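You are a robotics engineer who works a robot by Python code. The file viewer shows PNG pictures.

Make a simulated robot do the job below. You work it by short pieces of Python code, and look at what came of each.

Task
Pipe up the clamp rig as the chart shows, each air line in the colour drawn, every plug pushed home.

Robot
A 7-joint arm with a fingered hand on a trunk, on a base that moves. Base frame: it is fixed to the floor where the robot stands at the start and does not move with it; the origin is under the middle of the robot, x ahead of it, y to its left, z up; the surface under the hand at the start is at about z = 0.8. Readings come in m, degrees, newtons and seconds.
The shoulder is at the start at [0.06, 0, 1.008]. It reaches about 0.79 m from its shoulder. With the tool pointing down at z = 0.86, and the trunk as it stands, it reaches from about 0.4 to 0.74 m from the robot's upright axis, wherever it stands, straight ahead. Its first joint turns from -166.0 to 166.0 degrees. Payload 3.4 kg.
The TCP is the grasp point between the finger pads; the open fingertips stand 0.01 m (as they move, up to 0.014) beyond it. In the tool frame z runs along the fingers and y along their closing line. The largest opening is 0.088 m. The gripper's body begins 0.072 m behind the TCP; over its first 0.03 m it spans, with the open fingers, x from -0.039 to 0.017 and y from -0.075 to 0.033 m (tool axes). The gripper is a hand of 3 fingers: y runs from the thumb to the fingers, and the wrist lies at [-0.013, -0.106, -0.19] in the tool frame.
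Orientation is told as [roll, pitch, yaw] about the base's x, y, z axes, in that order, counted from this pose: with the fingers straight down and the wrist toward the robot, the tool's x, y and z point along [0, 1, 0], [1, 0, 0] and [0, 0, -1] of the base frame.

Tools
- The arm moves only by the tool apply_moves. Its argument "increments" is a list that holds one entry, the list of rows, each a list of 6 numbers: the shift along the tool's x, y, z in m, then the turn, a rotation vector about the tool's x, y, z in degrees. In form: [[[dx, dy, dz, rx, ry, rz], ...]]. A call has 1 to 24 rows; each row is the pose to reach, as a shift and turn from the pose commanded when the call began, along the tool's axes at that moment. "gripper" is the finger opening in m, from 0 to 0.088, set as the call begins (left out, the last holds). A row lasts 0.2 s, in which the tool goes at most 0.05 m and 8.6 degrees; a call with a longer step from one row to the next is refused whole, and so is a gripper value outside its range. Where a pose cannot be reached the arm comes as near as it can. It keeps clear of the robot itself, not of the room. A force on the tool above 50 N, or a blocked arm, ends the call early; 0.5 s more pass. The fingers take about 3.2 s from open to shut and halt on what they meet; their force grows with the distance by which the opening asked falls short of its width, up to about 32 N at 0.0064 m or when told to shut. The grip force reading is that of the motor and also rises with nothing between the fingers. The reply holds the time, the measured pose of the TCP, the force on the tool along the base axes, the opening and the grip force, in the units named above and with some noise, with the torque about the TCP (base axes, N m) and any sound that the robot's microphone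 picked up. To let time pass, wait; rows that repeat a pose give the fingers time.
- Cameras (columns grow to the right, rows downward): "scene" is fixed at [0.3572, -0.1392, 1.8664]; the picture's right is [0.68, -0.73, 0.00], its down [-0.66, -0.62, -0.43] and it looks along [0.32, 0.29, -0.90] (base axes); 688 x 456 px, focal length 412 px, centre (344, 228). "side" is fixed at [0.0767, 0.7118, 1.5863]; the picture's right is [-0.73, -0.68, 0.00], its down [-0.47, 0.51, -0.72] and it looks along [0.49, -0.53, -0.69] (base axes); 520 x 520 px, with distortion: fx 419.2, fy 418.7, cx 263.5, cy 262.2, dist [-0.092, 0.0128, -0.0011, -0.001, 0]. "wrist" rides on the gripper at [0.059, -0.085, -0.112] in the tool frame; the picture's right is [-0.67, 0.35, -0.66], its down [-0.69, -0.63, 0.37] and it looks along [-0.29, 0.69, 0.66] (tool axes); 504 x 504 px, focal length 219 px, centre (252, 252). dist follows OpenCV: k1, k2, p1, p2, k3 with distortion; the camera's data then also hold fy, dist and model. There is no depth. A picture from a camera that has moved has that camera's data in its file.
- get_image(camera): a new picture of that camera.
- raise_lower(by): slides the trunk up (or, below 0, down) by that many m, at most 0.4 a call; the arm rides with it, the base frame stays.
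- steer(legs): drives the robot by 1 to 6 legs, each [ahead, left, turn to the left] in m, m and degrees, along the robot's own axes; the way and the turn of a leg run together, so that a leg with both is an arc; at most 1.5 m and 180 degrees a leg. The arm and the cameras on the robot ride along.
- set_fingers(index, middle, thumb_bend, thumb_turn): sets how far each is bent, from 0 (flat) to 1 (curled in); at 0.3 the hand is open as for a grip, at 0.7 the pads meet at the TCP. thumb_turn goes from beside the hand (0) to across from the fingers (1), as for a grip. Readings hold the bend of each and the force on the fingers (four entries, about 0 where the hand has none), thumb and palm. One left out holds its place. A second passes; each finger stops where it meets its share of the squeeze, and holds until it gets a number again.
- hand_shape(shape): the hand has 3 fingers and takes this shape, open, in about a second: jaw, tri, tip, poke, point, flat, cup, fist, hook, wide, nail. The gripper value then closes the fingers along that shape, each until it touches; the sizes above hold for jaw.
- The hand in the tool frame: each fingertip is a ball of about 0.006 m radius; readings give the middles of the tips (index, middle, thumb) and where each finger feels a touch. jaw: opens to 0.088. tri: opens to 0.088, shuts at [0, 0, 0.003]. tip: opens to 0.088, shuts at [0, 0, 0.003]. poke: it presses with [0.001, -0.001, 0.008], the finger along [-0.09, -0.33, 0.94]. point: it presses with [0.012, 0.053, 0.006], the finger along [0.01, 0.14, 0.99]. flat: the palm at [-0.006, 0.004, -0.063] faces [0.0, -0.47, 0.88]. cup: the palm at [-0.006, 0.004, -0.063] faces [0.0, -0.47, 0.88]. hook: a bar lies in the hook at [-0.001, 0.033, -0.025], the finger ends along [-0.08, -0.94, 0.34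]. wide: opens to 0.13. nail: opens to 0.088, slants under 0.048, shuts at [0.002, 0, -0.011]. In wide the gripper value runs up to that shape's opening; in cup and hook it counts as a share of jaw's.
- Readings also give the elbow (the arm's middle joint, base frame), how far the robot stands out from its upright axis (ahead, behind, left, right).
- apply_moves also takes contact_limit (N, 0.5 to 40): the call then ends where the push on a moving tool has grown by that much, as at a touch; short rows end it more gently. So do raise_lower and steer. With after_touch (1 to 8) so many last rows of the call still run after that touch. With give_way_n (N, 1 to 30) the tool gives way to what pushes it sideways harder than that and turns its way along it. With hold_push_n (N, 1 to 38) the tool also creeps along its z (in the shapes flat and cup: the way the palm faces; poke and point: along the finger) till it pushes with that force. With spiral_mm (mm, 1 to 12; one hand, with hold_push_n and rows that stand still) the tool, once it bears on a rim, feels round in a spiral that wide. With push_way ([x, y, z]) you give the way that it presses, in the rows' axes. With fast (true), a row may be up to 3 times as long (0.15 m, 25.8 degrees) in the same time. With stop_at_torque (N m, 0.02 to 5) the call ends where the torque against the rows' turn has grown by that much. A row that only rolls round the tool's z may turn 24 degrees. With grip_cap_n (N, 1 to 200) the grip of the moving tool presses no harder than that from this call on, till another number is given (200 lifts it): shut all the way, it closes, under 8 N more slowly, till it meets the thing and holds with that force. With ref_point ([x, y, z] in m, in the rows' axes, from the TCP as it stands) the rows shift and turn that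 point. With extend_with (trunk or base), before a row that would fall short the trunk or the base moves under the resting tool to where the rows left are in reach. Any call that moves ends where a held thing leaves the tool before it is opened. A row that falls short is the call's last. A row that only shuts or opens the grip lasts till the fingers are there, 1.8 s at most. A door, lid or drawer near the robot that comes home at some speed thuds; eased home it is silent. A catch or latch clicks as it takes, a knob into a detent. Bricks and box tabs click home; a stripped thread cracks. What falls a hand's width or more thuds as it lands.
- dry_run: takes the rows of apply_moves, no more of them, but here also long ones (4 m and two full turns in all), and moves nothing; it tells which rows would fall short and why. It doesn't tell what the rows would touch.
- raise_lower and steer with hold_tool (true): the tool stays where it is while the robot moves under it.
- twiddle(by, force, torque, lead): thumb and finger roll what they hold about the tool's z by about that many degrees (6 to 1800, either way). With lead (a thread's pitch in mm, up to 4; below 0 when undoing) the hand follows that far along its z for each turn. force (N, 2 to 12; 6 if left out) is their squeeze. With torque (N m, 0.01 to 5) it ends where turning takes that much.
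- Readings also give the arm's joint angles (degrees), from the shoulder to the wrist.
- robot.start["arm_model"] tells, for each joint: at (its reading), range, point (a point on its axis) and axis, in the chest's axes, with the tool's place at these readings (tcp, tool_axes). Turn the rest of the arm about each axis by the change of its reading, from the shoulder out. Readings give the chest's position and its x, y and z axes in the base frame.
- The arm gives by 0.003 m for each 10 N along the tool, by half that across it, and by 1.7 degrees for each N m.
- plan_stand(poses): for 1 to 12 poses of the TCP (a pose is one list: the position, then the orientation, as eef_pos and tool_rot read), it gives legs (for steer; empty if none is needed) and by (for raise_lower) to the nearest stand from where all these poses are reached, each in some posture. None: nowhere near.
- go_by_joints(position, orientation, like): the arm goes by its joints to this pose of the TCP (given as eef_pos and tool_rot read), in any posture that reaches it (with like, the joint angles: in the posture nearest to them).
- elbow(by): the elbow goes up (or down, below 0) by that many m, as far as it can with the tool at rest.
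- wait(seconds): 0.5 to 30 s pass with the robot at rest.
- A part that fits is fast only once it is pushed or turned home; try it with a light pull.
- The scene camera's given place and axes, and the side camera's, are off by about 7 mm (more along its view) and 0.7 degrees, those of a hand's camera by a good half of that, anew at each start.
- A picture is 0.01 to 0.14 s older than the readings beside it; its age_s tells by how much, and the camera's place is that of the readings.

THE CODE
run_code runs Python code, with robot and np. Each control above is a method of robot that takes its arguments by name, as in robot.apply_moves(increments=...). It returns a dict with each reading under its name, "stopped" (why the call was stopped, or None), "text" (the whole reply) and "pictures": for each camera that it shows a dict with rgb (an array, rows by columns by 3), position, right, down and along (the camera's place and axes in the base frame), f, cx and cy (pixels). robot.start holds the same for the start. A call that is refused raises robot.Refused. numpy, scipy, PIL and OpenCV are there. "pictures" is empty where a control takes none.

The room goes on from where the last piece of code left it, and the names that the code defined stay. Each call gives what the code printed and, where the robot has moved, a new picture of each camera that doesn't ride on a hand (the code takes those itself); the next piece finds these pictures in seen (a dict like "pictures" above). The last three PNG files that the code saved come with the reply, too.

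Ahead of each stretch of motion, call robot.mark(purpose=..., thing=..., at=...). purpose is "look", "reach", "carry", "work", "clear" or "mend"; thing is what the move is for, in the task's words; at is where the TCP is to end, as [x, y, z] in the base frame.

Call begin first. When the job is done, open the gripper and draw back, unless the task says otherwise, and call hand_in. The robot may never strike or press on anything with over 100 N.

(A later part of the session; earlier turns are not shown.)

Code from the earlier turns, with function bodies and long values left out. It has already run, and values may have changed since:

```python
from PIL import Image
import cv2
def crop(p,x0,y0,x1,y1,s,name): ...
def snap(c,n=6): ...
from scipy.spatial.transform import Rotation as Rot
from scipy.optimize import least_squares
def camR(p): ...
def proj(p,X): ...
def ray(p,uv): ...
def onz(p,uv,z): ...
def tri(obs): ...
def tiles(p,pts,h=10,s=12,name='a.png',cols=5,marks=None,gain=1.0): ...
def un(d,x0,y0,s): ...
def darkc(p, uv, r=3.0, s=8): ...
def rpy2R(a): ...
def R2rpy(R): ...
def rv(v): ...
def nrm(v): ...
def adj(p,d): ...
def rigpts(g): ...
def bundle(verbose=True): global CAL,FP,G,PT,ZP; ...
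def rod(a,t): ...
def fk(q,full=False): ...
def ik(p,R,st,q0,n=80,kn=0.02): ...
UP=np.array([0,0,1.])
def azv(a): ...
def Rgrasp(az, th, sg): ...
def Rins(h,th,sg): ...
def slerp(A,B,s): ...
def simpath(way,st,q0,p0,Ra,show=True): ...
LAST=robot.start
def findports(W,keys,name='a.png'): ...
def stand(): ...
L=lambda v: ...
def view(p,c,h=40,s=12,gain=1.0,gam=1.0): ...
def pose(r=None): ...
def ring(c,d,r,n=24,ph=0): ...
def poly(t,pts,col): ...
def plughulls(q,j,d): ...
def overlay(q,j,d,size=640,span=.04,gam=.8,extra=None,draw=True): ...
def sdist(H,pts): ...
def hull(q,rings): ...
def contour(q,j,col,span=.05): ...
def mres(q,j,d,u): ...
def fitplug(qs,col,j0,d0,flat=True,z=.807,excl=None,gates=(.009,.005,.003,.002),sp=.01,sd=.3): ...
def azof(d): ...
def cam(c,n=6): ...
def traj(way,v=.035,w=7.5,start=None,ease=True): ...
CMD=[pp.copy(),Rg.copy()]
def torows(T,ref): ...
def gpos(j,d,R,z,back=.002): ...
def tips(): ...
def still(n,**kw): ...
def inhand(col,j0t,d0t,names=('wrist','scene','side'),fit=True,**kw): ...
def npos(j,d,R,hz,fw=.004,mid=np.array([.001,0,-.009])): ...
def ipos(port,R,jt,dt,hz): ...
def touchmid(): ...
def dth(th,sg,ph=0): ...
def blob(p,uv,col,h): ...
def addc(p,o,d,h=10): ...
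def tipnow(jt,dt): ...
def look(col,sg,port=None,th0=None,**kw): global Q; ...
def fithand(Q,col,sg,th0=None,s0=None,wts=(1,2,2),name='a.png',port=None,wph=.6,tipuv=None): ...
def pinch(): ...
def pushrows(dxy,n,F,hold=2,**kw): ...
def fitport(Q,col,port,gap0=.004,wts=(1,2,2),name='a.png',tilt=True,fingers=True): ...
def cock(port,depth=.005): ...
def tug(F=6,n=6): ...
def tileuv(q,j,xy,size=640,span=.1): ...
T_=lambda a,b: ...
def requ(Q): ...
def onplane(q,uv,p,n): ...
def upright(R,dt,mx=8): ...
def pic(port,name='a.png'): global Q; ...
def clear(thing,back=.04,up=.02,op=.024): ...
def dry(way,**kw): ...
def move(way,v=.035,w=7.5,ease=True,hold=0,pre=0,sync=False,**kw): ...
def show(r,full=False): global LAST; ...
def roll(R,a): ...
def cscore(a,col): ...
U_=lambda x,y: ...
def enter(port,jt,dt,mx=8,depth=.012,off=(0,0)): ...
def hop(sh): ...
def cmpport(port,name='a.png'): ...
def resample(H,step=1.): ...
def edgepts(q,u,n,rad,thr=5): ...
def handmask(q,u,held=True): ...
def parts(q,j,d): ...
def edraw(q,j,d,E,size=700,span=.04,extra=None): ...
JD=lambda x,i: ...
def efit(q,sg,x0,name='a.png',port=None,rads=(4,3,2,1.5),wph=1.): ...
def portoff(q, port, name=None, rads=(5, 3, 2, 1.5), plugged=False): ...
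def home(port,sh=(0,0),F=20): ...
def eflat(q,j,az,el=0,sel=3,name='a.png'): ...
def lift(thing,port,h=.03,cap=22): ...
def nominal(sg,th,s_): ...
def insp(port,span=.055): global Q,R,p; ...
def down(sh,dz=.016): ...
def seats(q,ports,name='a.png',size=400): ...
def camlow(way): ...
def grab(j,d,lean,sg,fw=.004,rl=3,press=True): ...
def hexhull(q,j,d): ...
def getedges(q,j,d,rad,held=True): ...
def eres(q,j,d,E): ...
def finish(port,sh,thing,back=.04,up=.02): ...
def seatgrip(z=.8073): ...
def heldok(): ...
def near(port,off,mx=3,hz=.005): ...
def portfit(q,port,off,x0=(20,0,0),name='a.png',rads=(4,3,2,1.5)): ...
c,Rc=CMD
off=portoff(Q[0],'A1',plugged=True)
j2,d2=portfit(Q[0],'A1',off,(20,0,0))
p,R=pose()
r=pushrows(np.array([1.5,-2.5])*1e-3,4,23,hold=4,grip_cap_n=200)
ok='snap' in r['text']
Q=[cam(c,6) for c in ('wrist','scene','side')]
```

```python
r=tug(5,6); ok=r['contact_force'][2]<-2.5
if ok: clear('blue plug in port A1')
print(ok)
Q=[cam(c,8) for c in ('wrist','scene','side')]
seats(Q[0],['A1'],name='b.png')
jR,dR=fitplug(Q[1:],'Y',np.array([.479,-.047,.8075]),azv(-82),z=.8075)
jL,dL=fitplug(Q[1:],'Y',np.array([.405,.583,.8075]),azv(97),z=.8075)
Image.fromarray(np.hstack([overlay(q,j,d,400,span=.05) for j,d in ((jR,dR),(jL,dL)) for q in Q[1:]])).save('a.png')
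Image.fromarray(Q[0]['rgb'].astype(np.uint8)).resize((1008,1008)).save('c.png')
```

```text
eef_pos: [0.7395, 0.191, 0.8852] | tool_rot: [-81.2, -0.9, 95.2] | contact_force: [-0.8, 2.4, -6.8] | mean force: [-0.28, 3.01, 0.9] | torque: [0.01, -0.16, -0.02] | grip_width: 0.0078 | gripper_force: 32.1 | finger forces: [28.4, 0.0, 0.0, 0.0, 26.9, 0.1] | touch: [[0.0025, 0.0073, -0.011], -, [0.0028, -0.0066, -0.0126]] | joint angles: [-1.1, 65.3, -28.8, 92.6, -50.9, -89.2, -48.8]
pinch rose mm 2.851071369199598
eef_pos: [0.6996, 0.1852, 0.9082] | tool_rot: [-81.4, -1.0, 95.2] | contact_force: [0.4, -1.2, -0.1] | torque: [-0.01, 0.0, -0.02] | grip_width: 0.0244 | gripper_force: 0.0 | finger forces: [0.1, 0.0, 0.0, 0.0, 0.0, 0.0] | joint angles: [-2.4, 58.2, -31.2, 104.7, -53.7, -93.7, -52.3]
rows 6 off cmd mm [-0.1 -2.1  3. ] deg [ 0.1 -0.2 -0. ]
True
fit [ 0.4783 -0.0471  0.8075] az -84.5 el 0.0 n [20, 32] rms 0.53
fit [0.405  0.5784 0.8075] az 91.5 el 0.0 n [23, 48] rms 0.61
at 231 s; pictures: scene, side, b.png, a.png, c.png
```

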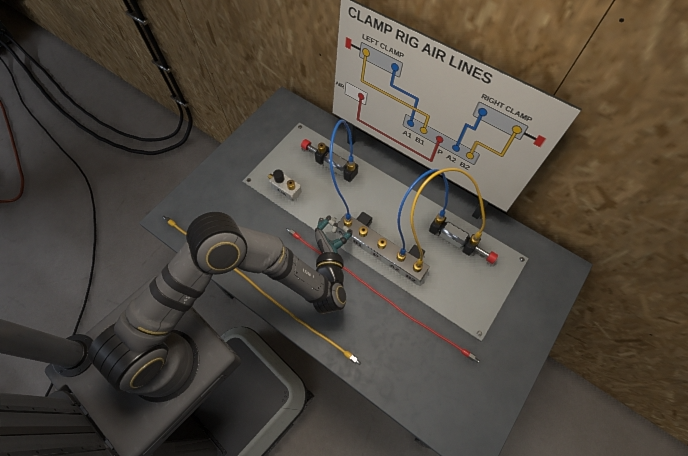

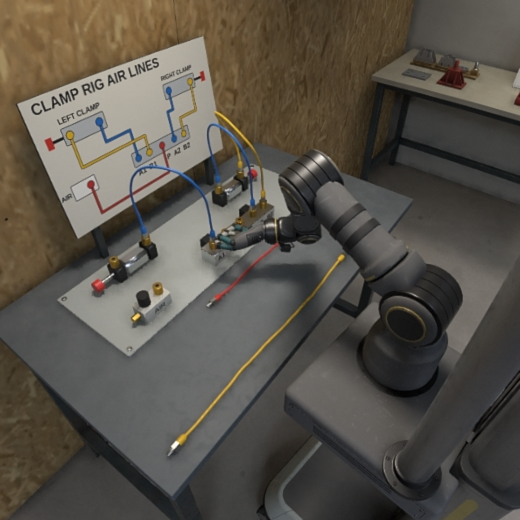

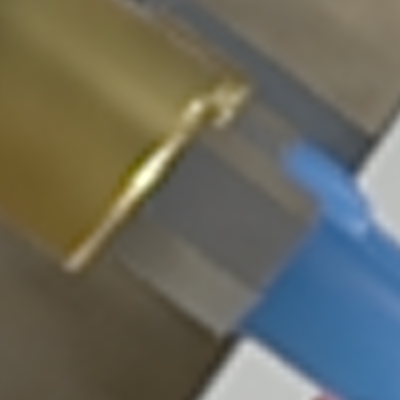

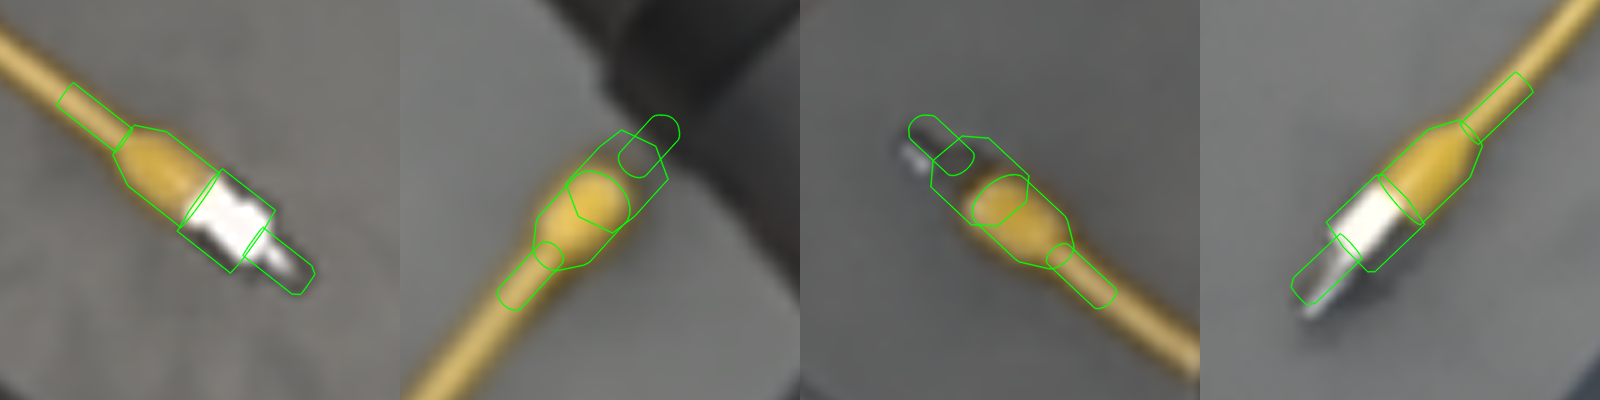

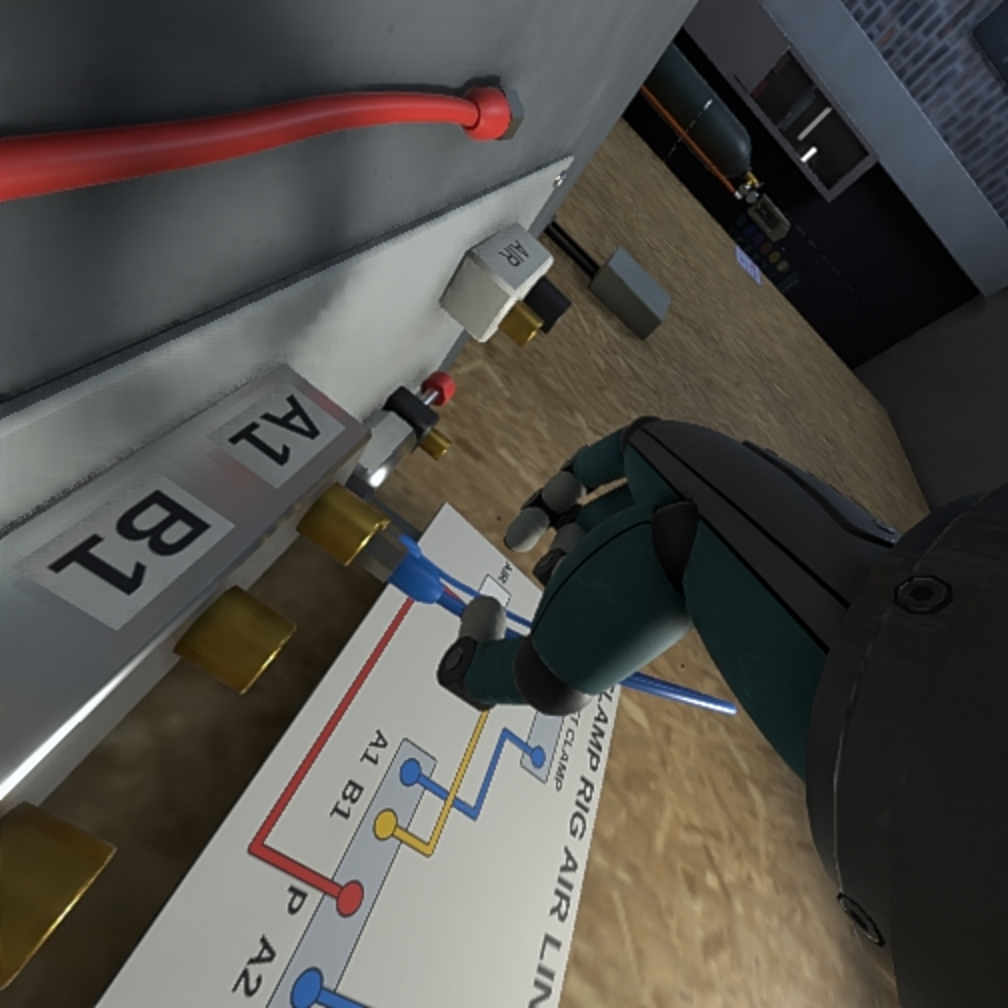

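```python
from scipy import ndimage as ndi
from scipy.interpolate import BSpline
def cmask(q,col):
    a=q['rgb'].astype(float); r,g,b=a[...,0],a[...,1],a[...,2]
    return {'B':(b-r>18)&(b-g>8),'Y':(r-b>45)&(g-b>30),'R':(r-g>45)&(r-b>40)}[col]
def arch(qs,col,pa,pb,h0=.22,side=0):
    A=PT[pa]+UP*.034; B=PT[pb]+UP*.034; n=nrm(np.cross(UP,B-A))
    C0=np.array([A+UP*.1+(B-A)*-.02+n*side*.4,A+UP*h0+(B-A)*.25+n*side,A+UP*h0+(B-A)*.75+n*side,B+UP*.1+n*side*.4])
    kn=np.r_[0,0,0,np.linspace(0,1,6),1,1,1]; t=np.linspace(0,1,80)
    cur=lambda x:BSpline(kn,np.vstack([A,A+UP*.025,x.reshape(-1,3),B+UP*.025,B]),3)(t)
    D=[ndi.gaussian_filter(ndi.distance_transform_edt(~cmask(q,col))-ndi.distance_transform_edt(cmask(q,col)).clip(0,1)+1,.8) for q in qs]
    def res(x):
        X=cur(x); return np.concatenate([ndi.map_coordinates(d,proj(q,X)[:,::-1].T,order=1,mode='nearest') for q,d in zip(qs,D)]+[(x-C0.ravel())*15])
    s=least_squares(res,C0.ravel(),loss='soft_l1',f_scale=3,x_scale=.01); return cur(s.x),s.cost
best=min((arch(Q[1:],'B','A1','LB',h,s) for h in (.18,.22,.26) for s in (-.03,0,.03)),key=lambda a:a[1]); ARCH={'bl':best[0]}; print(best[1]); print(best[0][::6])
ims=[]
for q in Q[1:]:
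    t,f=view(q,proj(q,best[0].mean(0)),90,4); 
    for e in f(proj(q,best[0])): cv2.circle(t,tuple(e.astype(int)),1,(255,0,0),-1)
    ims.append(t)
Image.fromarray(np.hstack(ims)).save('a.png')
j,d=jR,azv(-83.5); Rg=roll(Rgrasp(azof(d),21,-1),3); ph=npos(j,d,Rg,.023,fw=.003)
way=[(np.array([.62,.11,.925]),slerp(CMD[1],Rg,.35)),(ph+[.01,.015,.03],slerp(CMD[1],Rg,.9)),(ph,Rg)]
print(dry(way),camlow(way),ph)
```

```text
21.003154655796074
[[0.7274 0.1911 0.9026]
 [0.7242 0.196  0.9412]
 [0.718  0.2073 0.99  ]
 [0.7135 0.2201 1.0339]
 [0.7149 0.2325 1.0655]
 [0.7258 0.2469 1.0874]
 [0.7487 0.2654 1.1028]
 [0.7799 0.2858 1.1087]
 [0.8118 0.3032 1.0994]
 [0.8384 0.314  1.0718]
 [0.857  0.3179 1.0323]
 [0.8658 0.3154 0.9885]
 [0.8666 0.3095 0.9468]
 [0.8651 0.3054 0.9117]]
True 0.8690188109200307 [ 0.4795 -0.0542  0.815 ]
at 231 s; pictures: scene, side, a.png
```

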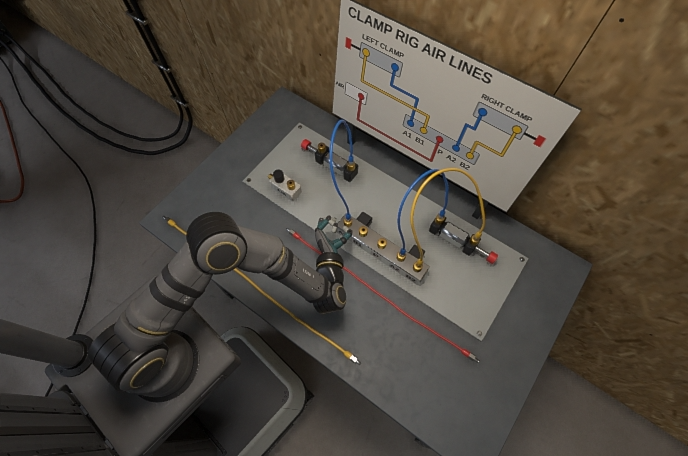

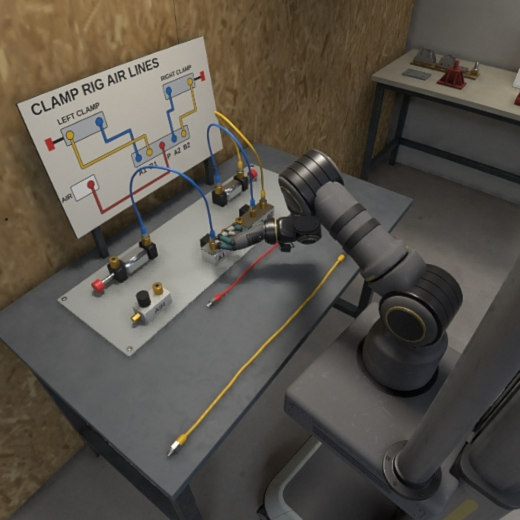

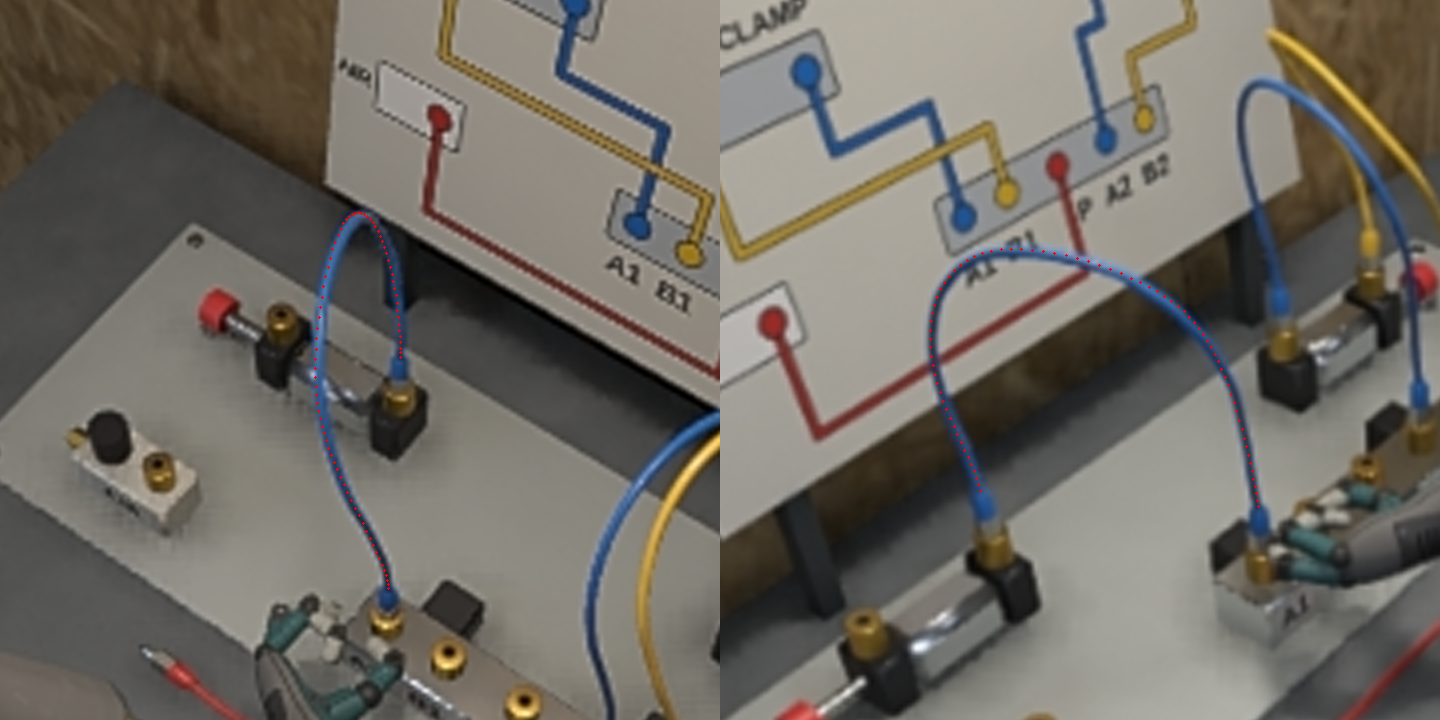

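```python
robot.mark(purpose='reach',thing='plug of the second yellow air line',at=L(npos(j,d,Rg,.007,fw=.003)))
move(way,sync=True); print(LAST['fingertips'],tips())
Q=[cam(c,6) for c in ('wrist','scene','side')]
j1,d1=eflat(Q[0],j,azof(d))
j2,d2=fitplug(Q,'Y',j,d,z=.8075)
```

```text
eef_pos: [0.4781, -0.0545, 0.8168] | tool_rot: [-21.0, -2.8, 6.5] | contact_force: [0.0, 0.4, 0.5] | torque: [0.01, -0.03, 0.0] | grip_width: 0.0244 | gripper_force: 0.1 | finger forces: [0.0, 0.1, 0.0, 0.0, 0.1, 0.0] | joint angles: [12.4, 44.0, -40.8, 128.9, -51.8, -50.2, 10.5]
rows 16 off cmd mm [-1.4 -0.3  1.8] deg [-0.   0.2 -0. ]
[[0.0011, 0.018, -0.0103], [-0.0068, -0.0024, -0.0399], [0.001, -0.0181, -0.0118]] [[ 0.495  -0.0478  0.8269]
 [ 0.4729 -0.0471  0.8563]
 [ 0.459  -0.0515  0.8266]]
eflat [477.  -46.4 -82.4  -0.2] [79, 11, 0, 5] med 0.12
Traceback (most recent call last):
  File "code109", line 5, in <module>
    j2,d2=fitplug(Q,'Y',j,d,z=.8075)
          ~~~~~~~^^^^^^^^^^^^^^^^^^^
  File "code13", line 25, in fitplug
    U=[contour(q,j0,col) for q in qs]
       ~~~~~~~^^^^^^^^^^
  File "code13", line 18, in contour
    u=np.vstack(cs)[::3]; u=u[(u>1).all(1)&(u<len(m)-2).all(1)]
      ~~~~~~~~~^^^^
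ValueError: need at least one array to concatenate
at 234 s; pictures: scene, side, a.png
```

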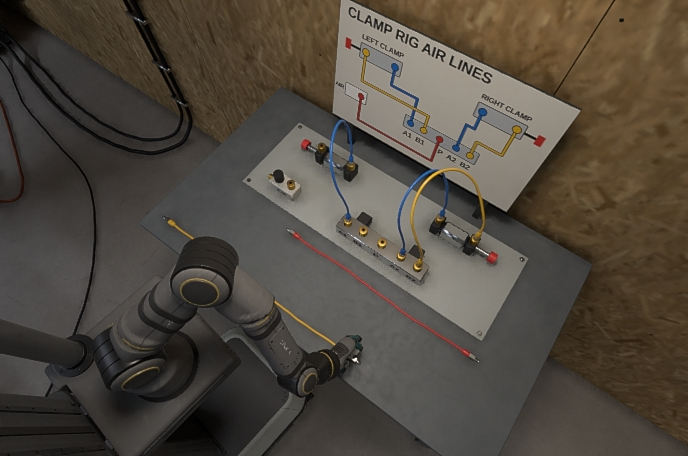

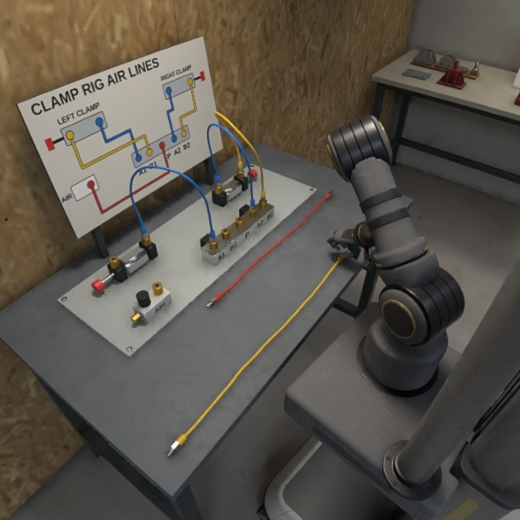

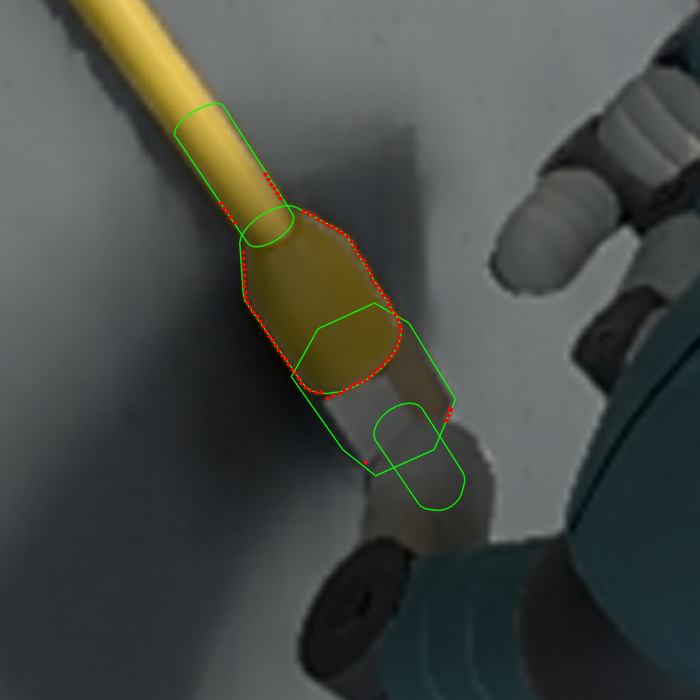

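```python
ok=grab(j1,nrm(d1*[1,1,0]),21,-1,fw=.0035,press=True); print(ok,pinch(),heldok())
q=cam('wrist',6); jt,dt=efit(q,-1,(3.5,21),wph=2)
```

```text
eef_pos: [0.4791, -0.0527, 0.7984] | tool_rot: [-21.0, -2.9, 7.3] | contact_force: [0.6, -0.7, 1.6] | torque: [0.02, 0.02, 0.0] | grip_width: 0.0244 | gripper_force: 0.1 | finger forces: [0.0, 0.0, 0.0, 0.1, 1.6, 0.0] | touch: [-, -, [0.0062, -0.016, -0.0061]] | joint angles: [13.9, 48.5, -38.7, 127.2, -48.8, -52.5, 8.2] | stopped in row 8: the force on the tool changed by as much as was asked; the commanded pose now lies on the ro
rows 8 off cmd mm [0. 0. 0.] deg [0. 0. 0.]
[[ 0.4959 -0.0458  0.8085]
 [ 0.46   -0.0499  0.8081]]
eef_pos: [0.4792, -0.0527, 0.7987] | tool_rot: [-21.0, -2.9, 7.3] | contact_force: [0.5, 0.1, 1.0] | mean force: [-0.52, -0.71, 1.51] | torque: [0.03, 0.02, 0.01] | grip_width: 0.0124 | gripper_force: 3.7 | finger forces: [2.8, 0.0, 0.1, 0.1, 3.7, 0.0] | touch: [[0.0028, 0.0061, -0.0118], -, [0.0034, -0.0098, -0.0101]] | joint angles: [13.9, 48.4, -38.7, 127.2, -48.9, -52.5, 8.2]
[[0.0026, 0.0105, -0.0111], [-0.0072, -0.003, -0.0442], [0.0017, -0.0139, -0.0114]] [[ 0.4883 -0.0451  0.8087]
 [ 0.4642 -0.0489  0.808 ]]
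False [ 0.4763 -0.047   0.8083] True
efit [ 0.7 -0.3 -1.  21.2  1.1] perp -0.6 [72, 12, 7, 4] med 0.17 d [ 0.146  -0.9893 -0.0034]
at 238 s; pictures: scene, side, a.png
```

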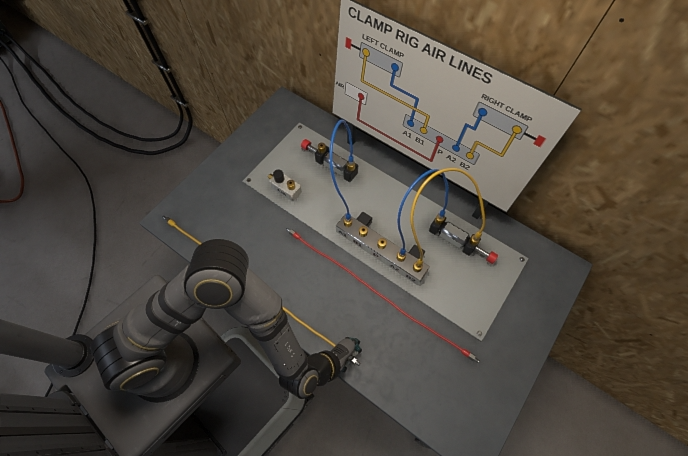

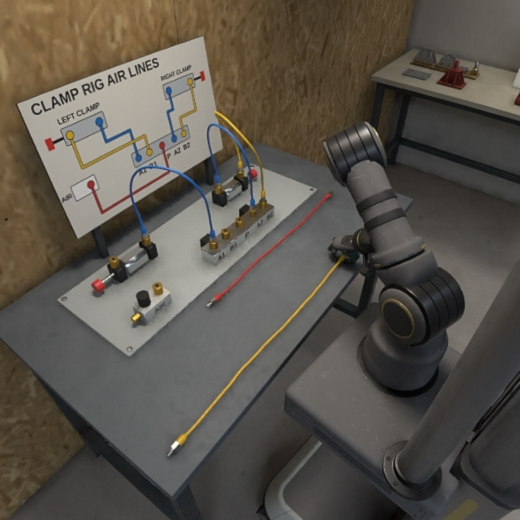

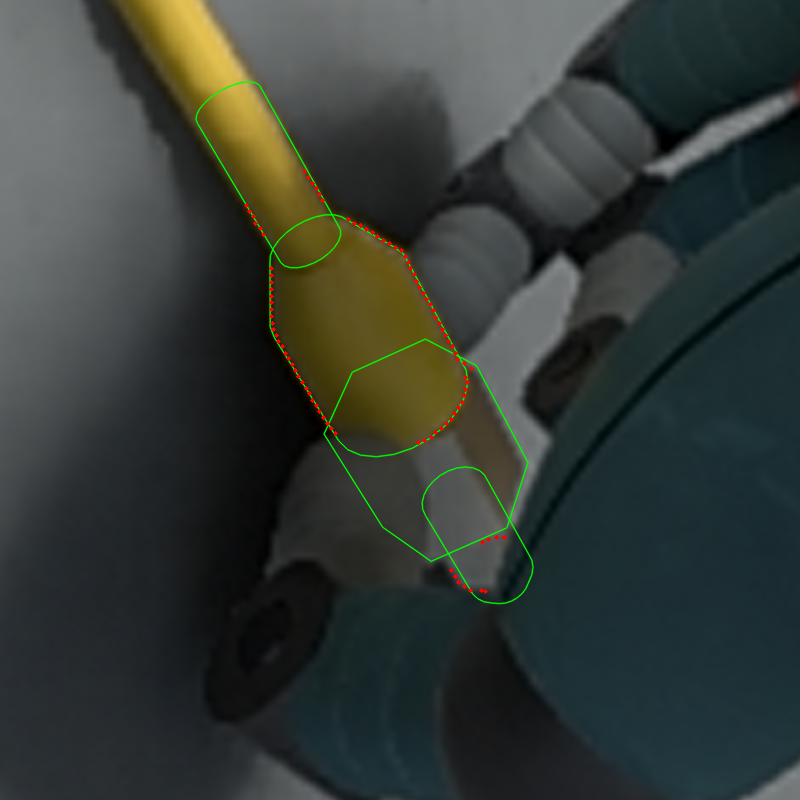

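```python
lift('yellow plug to the left clamp, outer port','LY',cap=26); print(heldok())
q=cam('wrist',6); jt,dt=efit(q,-1,(1,21),wph=2)
th=np.degrees(np.arcsin(dt[2])); print(th)
Ri=Rins(55,21,-1); pi_=ipos('LY',Ri,jt,dt,.016)
R0=CMD[1]
way=[(np.array([.56,.05,.93]),slerp(R0,Ri,.25)),(np.array([.645,.19,1.0]),slerp(R0,Ri,.6)),(np.array([.72,.34,.99]),slerp(R0,Ri,.92)),(pi_+[-.02,-.005,.025],Ri),(pi_,Ri)]
print(dry(way,v=.03,w=6.5),pi_)
HP=np.array([[0,0,-.01,.012],[0,.025,-.03,.015],[0,-.025,-.03,.015],[-.005,.015,-.07,.025],[0,-.03,-.08,.03],[-.01,-.04,-.12,.04],[.059,-.085,-.115,.025],[-.012,-.075,-.155,.04],[-.013,-.106,-.19,.05]])
def gap(way,X):
    out=[]
    for p,R in traj(way,start=tuple(CMD)):
        C=p+HP[:,:3]@R.T; out.append((np.linalg.norm(C[:,None]-X[None],axis=2)-HP[:,3:]).min())
    return (np.array(out)*1000).round()
col=lambda k,h=.034:PT[k]+np.linspace(-.02,h,6)[:,None]*UP
print(gap(way,ARCH['bl'])); print(gap(way,col('LB'))); print(gap(way,np.vstack([col('AIR',0),[[.70,.425,.88]]])))
print([round(np.linalg.norm((p-jL)[:2]),3) for p,R in traj(way,start=tuple(CMD))])
```

```text
eef_pos: [0.4787, -0.0534, 0.8269] | tool_rot: [-21.0, -2.9, 7.3] | contact_force: [-0.9, -0.1, 0.0] | torque: [-0.02, 0.01, -0.03] | grip_width: 0.0095 | gripper_force: 11.3 | finger forces: [8.9, 0.1, 0.1, 0.0, 9.2, 0.0] | touch: [[0.0018, 0.0057, -0.0093], -, [0.003, -0.0088, -0.0109]] | joint angles: [12.4, 41.7, -41.2, 129.3, -54.3, -49.3, 11.1]
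rows 7 off cmd mm [-0.5 -0.7 -1.8] deg [-0.  0. -0.]
[[0.002, 0.0106, -0.0105], [-0.0067, -0.0022, -0.0497], [0.0026, -0.0133, -0.0124]]
True
efit [ 0.1  0.3 -0.8 10.2 -5.3] perp -3.1 [72, 16, 4, 2] med 0.17 d [ 0.0229 -0.983   0.182 ] 
10.13347420573534
True [0.8637 0.4202 0.9103]
[295. 281. 261. 239. 215. 191. 167. 144. 120.  95.  68.  41.  20.  19.  20.  31.  51.  57.  66.  56.  39.  33.  32.]
[473. 460. 440. 417. 394. 372. 350. 330. 311. 291. 269. 244. 222. 202. 182. 162. 141. 118.  97.  81.  58.  44.  38.]
[441. 430. 415. 397. 377. 358. 339. 317. 296. 274. 250. 224. 197. 172. 149. 131. 120. 110. 104.  92.  78.  67.  59.]
[np.float64(0.63), np.float64(0.619), np.float64(0.603), np.float64(0.586), np.float64(0.568), np.float64(0.55), np.float64(0.532), np.float64(0.514), np.float64(0.497), np.float64(0.479), np.float64(0.462), np.float64(0.445), np.float64(0.428), np.float64(0.412), np.float64(0.4), np.float64(0.395), np.float64(0.399), np.float64(0.411), np.float64(0.427), np.float64(0.446), np.float64(0.467), np.float64(0.48), np.float64(0.485)]
at 240 s; pictures: scene, side, a.png
```

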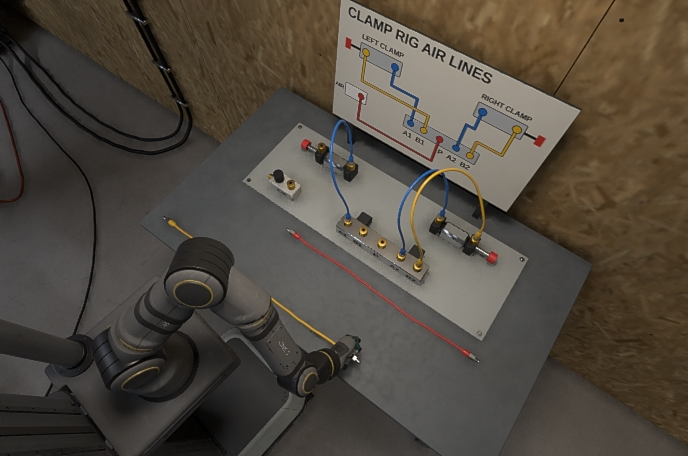

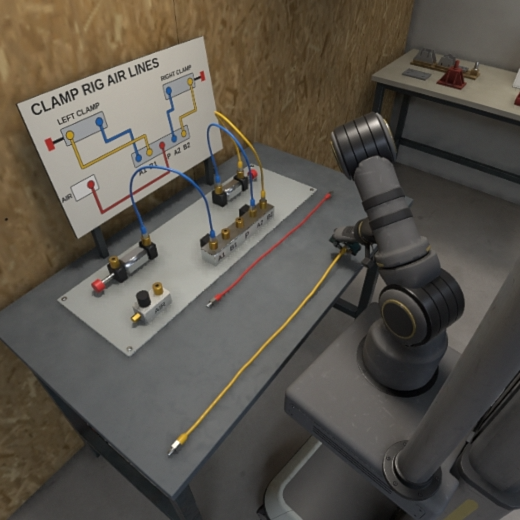

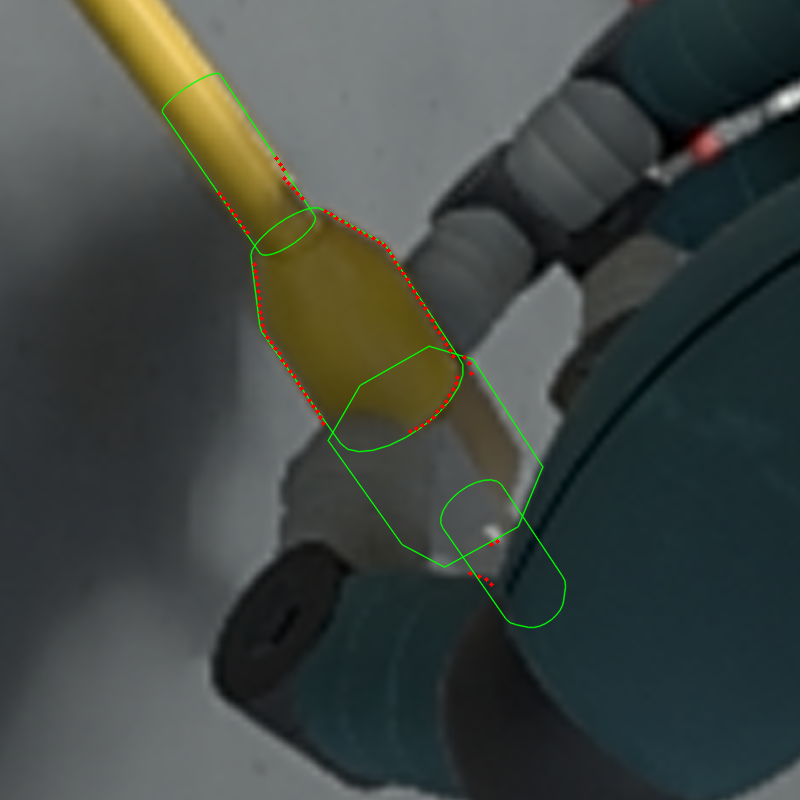

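```python
c,Rc=CMD; dz=pinch()[2]-.8075
robot.mark(purpose='mend',thing='plug of the second yellow air line',at=L(pose()[0]-UP*dz))
move([(c-UP*(dz-.004),Rc)],v=.008,gripper=0.0,grip_cap_n=3)
print(pinch())
c,Rc=CMD; dz=pinch()[2]-.8065
move([(c-UP*dz,Rc)],v=.0015,ease=False,hold=1,gripper=0.0,grip_cap_n=2,contact_limit=4); print(LAST['fingertips'],tips()[[0,2]])
q=cam('wrist',6); jt,dt=efit(q,-1,(1,21),wph=2)
```

```text
eef_pos: [0.4785, -0.0518, 0.8053] | tool_rot: [-21.0, -2.9, 7.3] | contact_force: [0.7, -0.9, 0.0] | torque: [-0.04, -0.01, -0.02] | grip_width: 0.01 | gripper_force: 3.6 | finger forces: [2.5, 0.1, 0.0, 0.0, 2.5, 0.0] | touch: [[0.0029, 0.0063, -0.009], -, [0.0033, -0.009, -0.0099]] | joint angles: [13.8, 46.5, -39.0, 127.9, -50.1, -51.4, 8.6]
rows 5 off cmd mm [-0.7  0.9 -1.1] deg [-20.8  -4.2   6.7]
[ 0.4743 -0.0443  0.8119]
eef_pos: [0.4782, -0.0534, 0.7993] | tool_rot: [-21.0, -2.9, 7.3] | contact_force: [-0.8, 0.8, 1.0] | torque: [0.01, 0.0, 0.0] | grip_width: 0.0106 | gripper_force: 2.2 | finger forces: [2.4, 0.0, 0.0, 0.0, 2.3, 0.0] | touch: [[0.0033, 0.0057, -0.0091], -, [0.0017, -0.0098, -0.0098]] | joint angles: [14.3, 47.7, -38.4, 127.4, -49.2, -52.0, 8.0]
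rows 5 off cmd mm [-1.  -0.7 -1.7] deg [-20.8  -4.2   6.7]
[[0.002, 0.0106, -0.0105], [-0.0073, -0.0037, -0.0442], [0.003, -0.0145, -0.0113]] [[ 0.4859 -0.0425  0.8063]
 [ 0.4613 -0.0478  0.8049]]
efit [ 3.2  0.1 -0.1 22.5 -2. ] perp 0.8 [15, 7, 4, 8] med 0.44 d [ 0.1949 -0.922   0.3345]
at 242 s; pictures: scene, side, a.png
```

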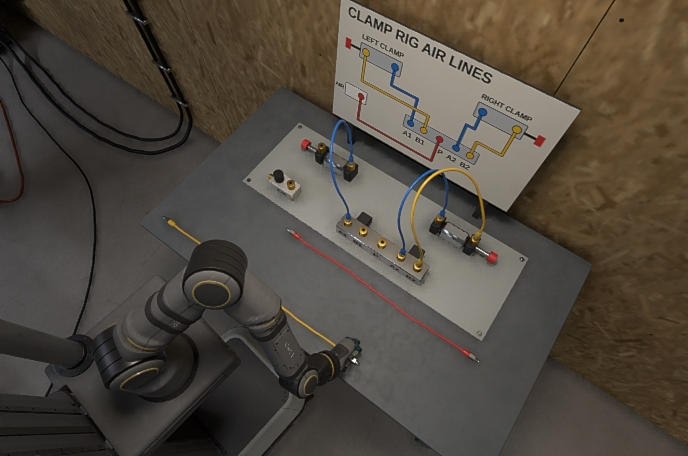

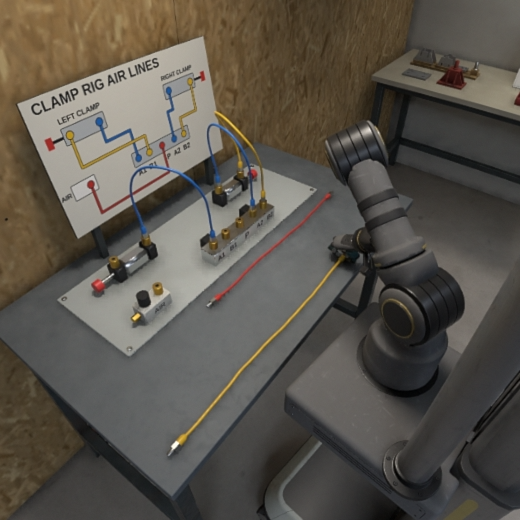

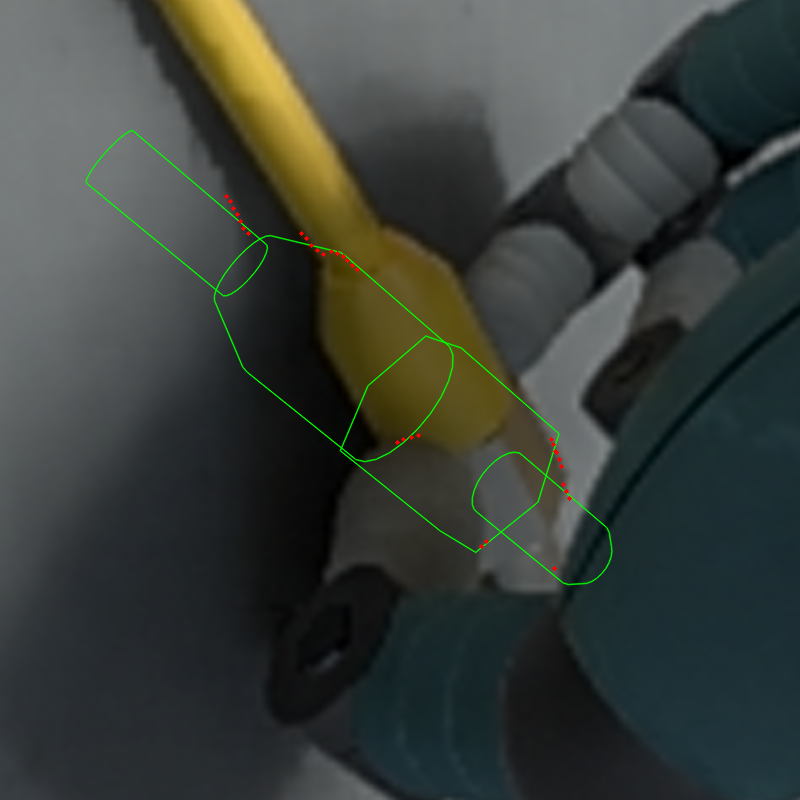

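```python
R0=np.array([[0,1,0],[1,0,0],[0,0,-1.]])
import types,dis
def gl(code):
    s={i.argval for i in dis.get_instructions(code) if i.opname=='LOAD_GLOBAL'}
    for k in code.co_consts:
        if isinstance(k,types.CodeType): s|=gl(k)
    return s
used={}
for n_,f_ in list(globals().items()):
    if isinstance(f_,types.FunctionType) and f_.__code__.co_filename.startswith('code'):
        for g_ in gl(f_.__code__): used.setdefault(g_,[]).append(n_)
print({k:v for k,v in used.items() if k in globals() and (k in('gap','col','arch','cmask','portfit') or not callable(globals()[k])) and not isinstance(globals()[k],types.ModuleType) and k not in ('CMD','PT','UP','robot','LAST')})
print(np.degrees(Rot.from_matrix(pose()[1]@CMD[1].T).as_rotvec()),tips()[[0,2]])
q=cam('wrist',6); jt,dt=efit(q,-1,(1,21),wph=2)
```

```text
{'R0': ['rpy2R', 'R2rpy'], 'VIEWS': ['bundle'], 'EXTRA': ['bundle'], 'g0': ['bundle'], 'G': ['bundle'], 'ZP': ['bundle'], 'CAL': ['bundle', 'findports', 'cam', 'requ'], 'TC': ['fk'], 'AX': ['fk'], 'AP': ['fk'], 'TA': ['fk'], 'Q0': ['fk'], 'RNG': ['ik'], 'S': ['r_'], 'DIM': ['r_', 'plughulls', 'ipos', 'fithand', 'tipnow', 'fitport', 'parts', 'hexhull'], 'ks': ['r_'], 'EE': ['r_'], 'cc': ['addc'], 'Q': ['look', 'T_', 'pic', 'cmpport', 'insp'], 'jf': ['T_'], 'jb': ['U_'], 'q': ['U_'], 'jt': ['pic', 'cmpport', 'insp', 'near'], 'dt': ['pic', 'cmpport', 'insp', 'near'], 'P0': ['cmpport'], 'R': ['cmpport', 'insp'], 'p': ['cmpport', 'insp'], 'cmask': ['arch'], 'HP': ['gap']}
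[-0.  0. -0.] [[ 0.4875 -0.0465  0.8089]
 [ 0.4625 -0.0485  0.808 ]]
efit [ 1.3 -0.1 -0.5 14.4 -6.5] perp -3.8 [76, 16, 0, 2] med 0.17 d [ 0.0078 -0.994   0.1092]
at 242 s; pictures: a.png
```

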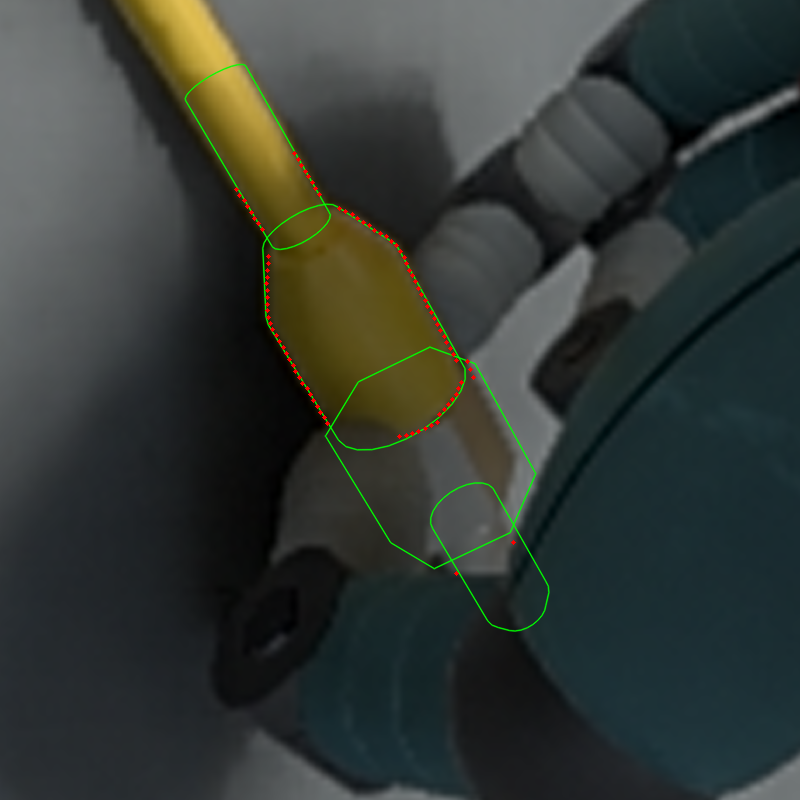

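```python
c,Rc=CMD
move([(c-UP*.002,Rc)],v=.001,ease=False,hold=1,contact_limit=5); print(LAST['fingertips'],tips()[[0,2]])
q=cam('wrist',6); jt,dt=efit(q,-1,(1,19),wph=1,name='b.png')
r=still(3,gripper=0.0,grip_cap_n=26); print(LAST['fingertips'],tips()[[0,2]])
q=cam('wrist',6); jt,dt=efit(q,-1,(1,19),wph=1)
```

```text
eef_pos: [0.4785, -0.0541, 0.7975] | tool_rot: [-21.0, -2.9, 7.3] | contact_force: [-1.5, 0.2, 4.8] | torque: [0.04, 0.0, -0.01] | grip_width: 0.0112 | gripper_force: 1.9 | finger forces: [4.1, 0.0, 0.1, 0.0, 3.6, 0.1] | touch: [[0.0029, 0.0058, -0.0097], -, [0.0021, -0.0094, -0.0104]] | joint angles: [14.4, 48.1, -38.3, 127.2, -49.1, -52.2, 8.0]
rows 4 off cmd mm [-0.7 -1.4 -1.5] deg [-0.  0. -0.]
[[0.0026, 0.0099, -0.0109], [-0.0073, -0.0037, -0.0442], [0.0012, -0.0156, -0.0117]] [[ 0.487  -0.0466  0.8072]
 [ 0.4618 -0.0509  0.8072]]
efit [ 1.2  0.8  0.3 19.1 -1.5] perp -3.8 [78, 15, 3, 1] med 0.20 d [ 0.0999 -0.9945  0.0313] 
eef_pos: [0.4785, -0.0538, 0.7972] | tool_rot: [-21.0, -2.9, 7.3] | contact_force: [-0.4, 0.9, 3.4] | mean force: [-0.1, 0.14, 3.67] | torque: [0.03, 0.01, -0.01] | grip_width: 0.0088 | gripper_force: 25.6 | finger forces: [23.8, 0.0, 0.1, 0.0, 20.9, 0.1] | touch: [[0.0019, 0.0054, -0.0085], -, [-0.0002, -0.0077, -0.0116]] | joint angles: [14.4, 48.1, -38.2, 127.2, -49.0, -52.2, 8.0]
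[[0.003, 0.0089, -0.0096], [-0.0064, -0.0028, -0.0476], [0.0007, -0.0119, -0.0126]] [[ 0.4861 -0.0465  0.8055]
 [ 0.4655 -0.0503  0.8081]]
efit [ 0.3  0.6  1.4 16.8 -1. ] perp -4.6 [70, 14, 3, 2] med 0.18 d [ 0.105  -0.9918  0.0728]
at 244 s; pictures: scene, side, b.png, a.png
```

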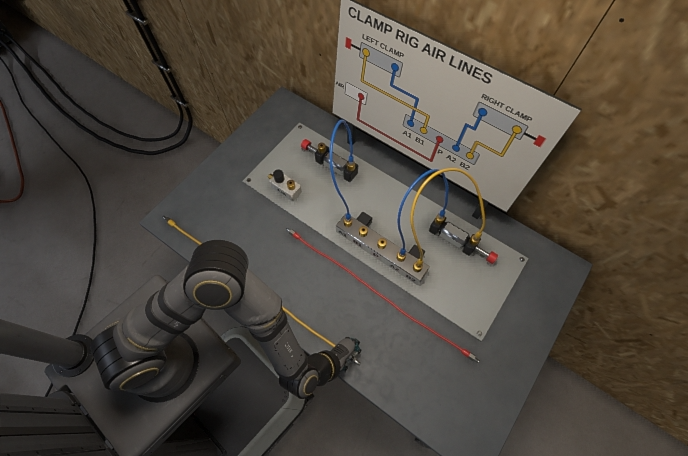

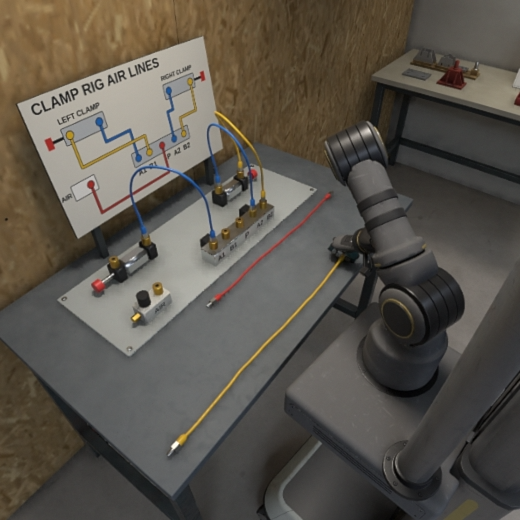

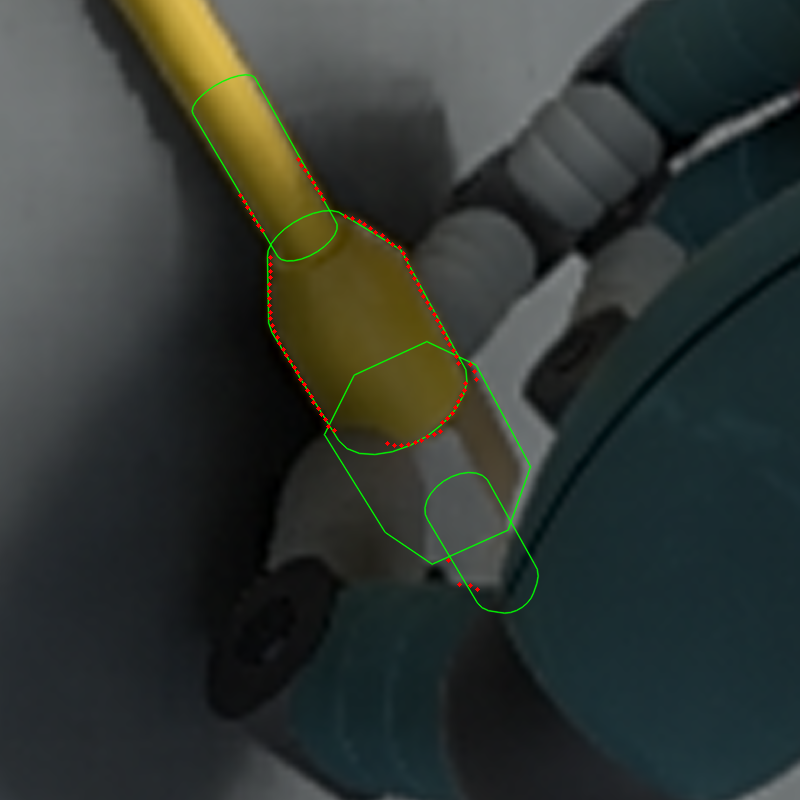

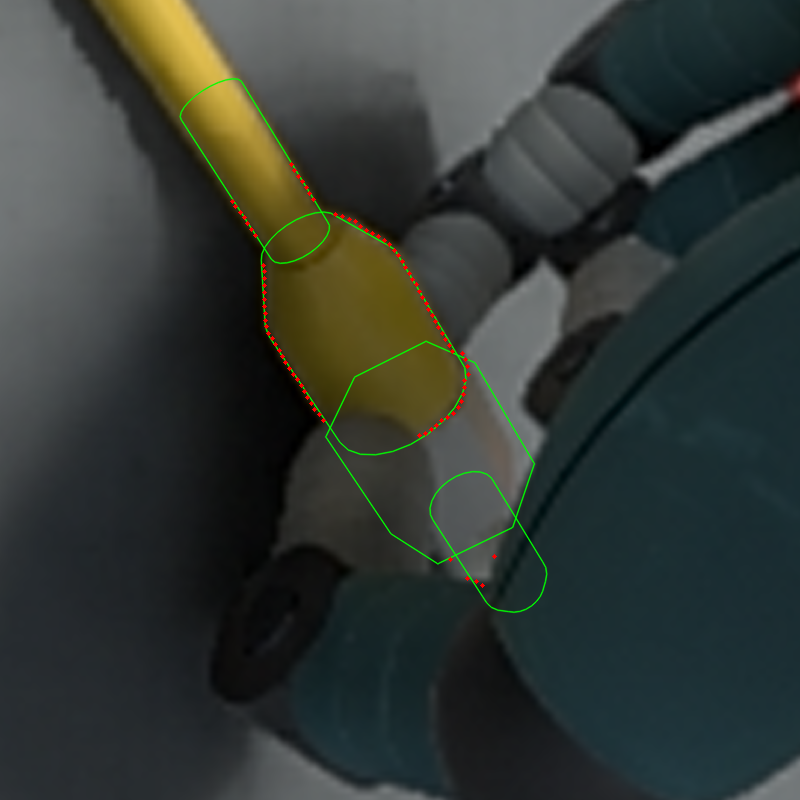

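```python
CMD[:]=pose(); Ra=CMD[1].copy()
Ri=Rins(57,17,-1); pi_=ipos('LY',Ri,jt,dt,.018)
w1=[(CMD[0]+[.003,.005,.04],Ra),(np.array([.535,.035,.93]),slerp(Ra,Ri,.2))]
w2=[(np.array([.625,.195,1.025]),slerp(Ra,Ri,.58)),(np.array([.71,.355,1.015]),slerp(Ra,Ri,.9)),(pi_+[-.025,0,.03],Ri),(pi_,Ri)]
way=w1+w2
colm=lambda k,h=.034:PT[k]+np.linspace(-.02,h,6)[:,None]*UP
print(dry(way,v=.03,w=6.5)); print(gap(way,ARCH['bl'])); print(gap(way,colm('LB'))); print(gap(way,np.vstack([colm('AIR',0),[[.70,.425,.88]]])))
robot.mark(purpose='carry',thing='yellow plug to the left clamp, outer port',at=L(pi_))
move(w1,v=.025,w=6); print(heldok(),LAST['fingertips'])
q=cam('wrist',6); jt,dt=efit(q,-1,(1,17),wph=1)
```

```text
True
[303. 299. 287. 270. 249. 226. 203. 182. 160. 139. 115.  90.  64.  42.  30.  34.  33.  44.  61.  64.  74.  61.  43.  34.  31.]
[481. 477. 466. 450. 428. 406. 386. 368. 351. 335. 318. 298. 275. 254. 234. 215. 197. 178. 156. 133. 112.  88.  61.  44.  36.]
[447. 444. 436. 422. 404. 385. 367. 351. 332. 314. 294. 273. 248. 222. 198. 177. 158. 145. 134. 119. 108.  89.  74.  64.  57.]
eef_pos: [0.5358, 0.036, 0.9304] | tool_rot: [-2.4, -8.1, -0.1] | contact_force: [-0.1, -0.2, -0.9] | torque: [-0.01, -0.02, 0.02] | grip_width: 0.0085 | gripper_force: 11.4 | finger forces: [11.0, 0.1, 0.0, 0.0, 10.5, 0.0] | touch: [[0.0026, 0.006, -0.0092], -, [0.0022, -0.01, -0.0128]] | joint angles: [1.7, 15.0, -40.8, 132.0, -82.5, -34.2, 55.2]
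rows 10 off cmd mm [0.8 1.  0.4] deg [ 0.1 -0.2  0.1]
True [[0.003, 0.0089, -0.0096], [-0.0076, -0.0014, -0.0493], [0.0021, -0.013, -0.0113]]
efit [ 0.  -0.6 -0.5  1.  -8.7] perp -10.8 [70, 17, 0, 2] med 0.19 d [-0.1542 -0.988   0.0032]
at 247 s; pictures: scene, side, a.png
```

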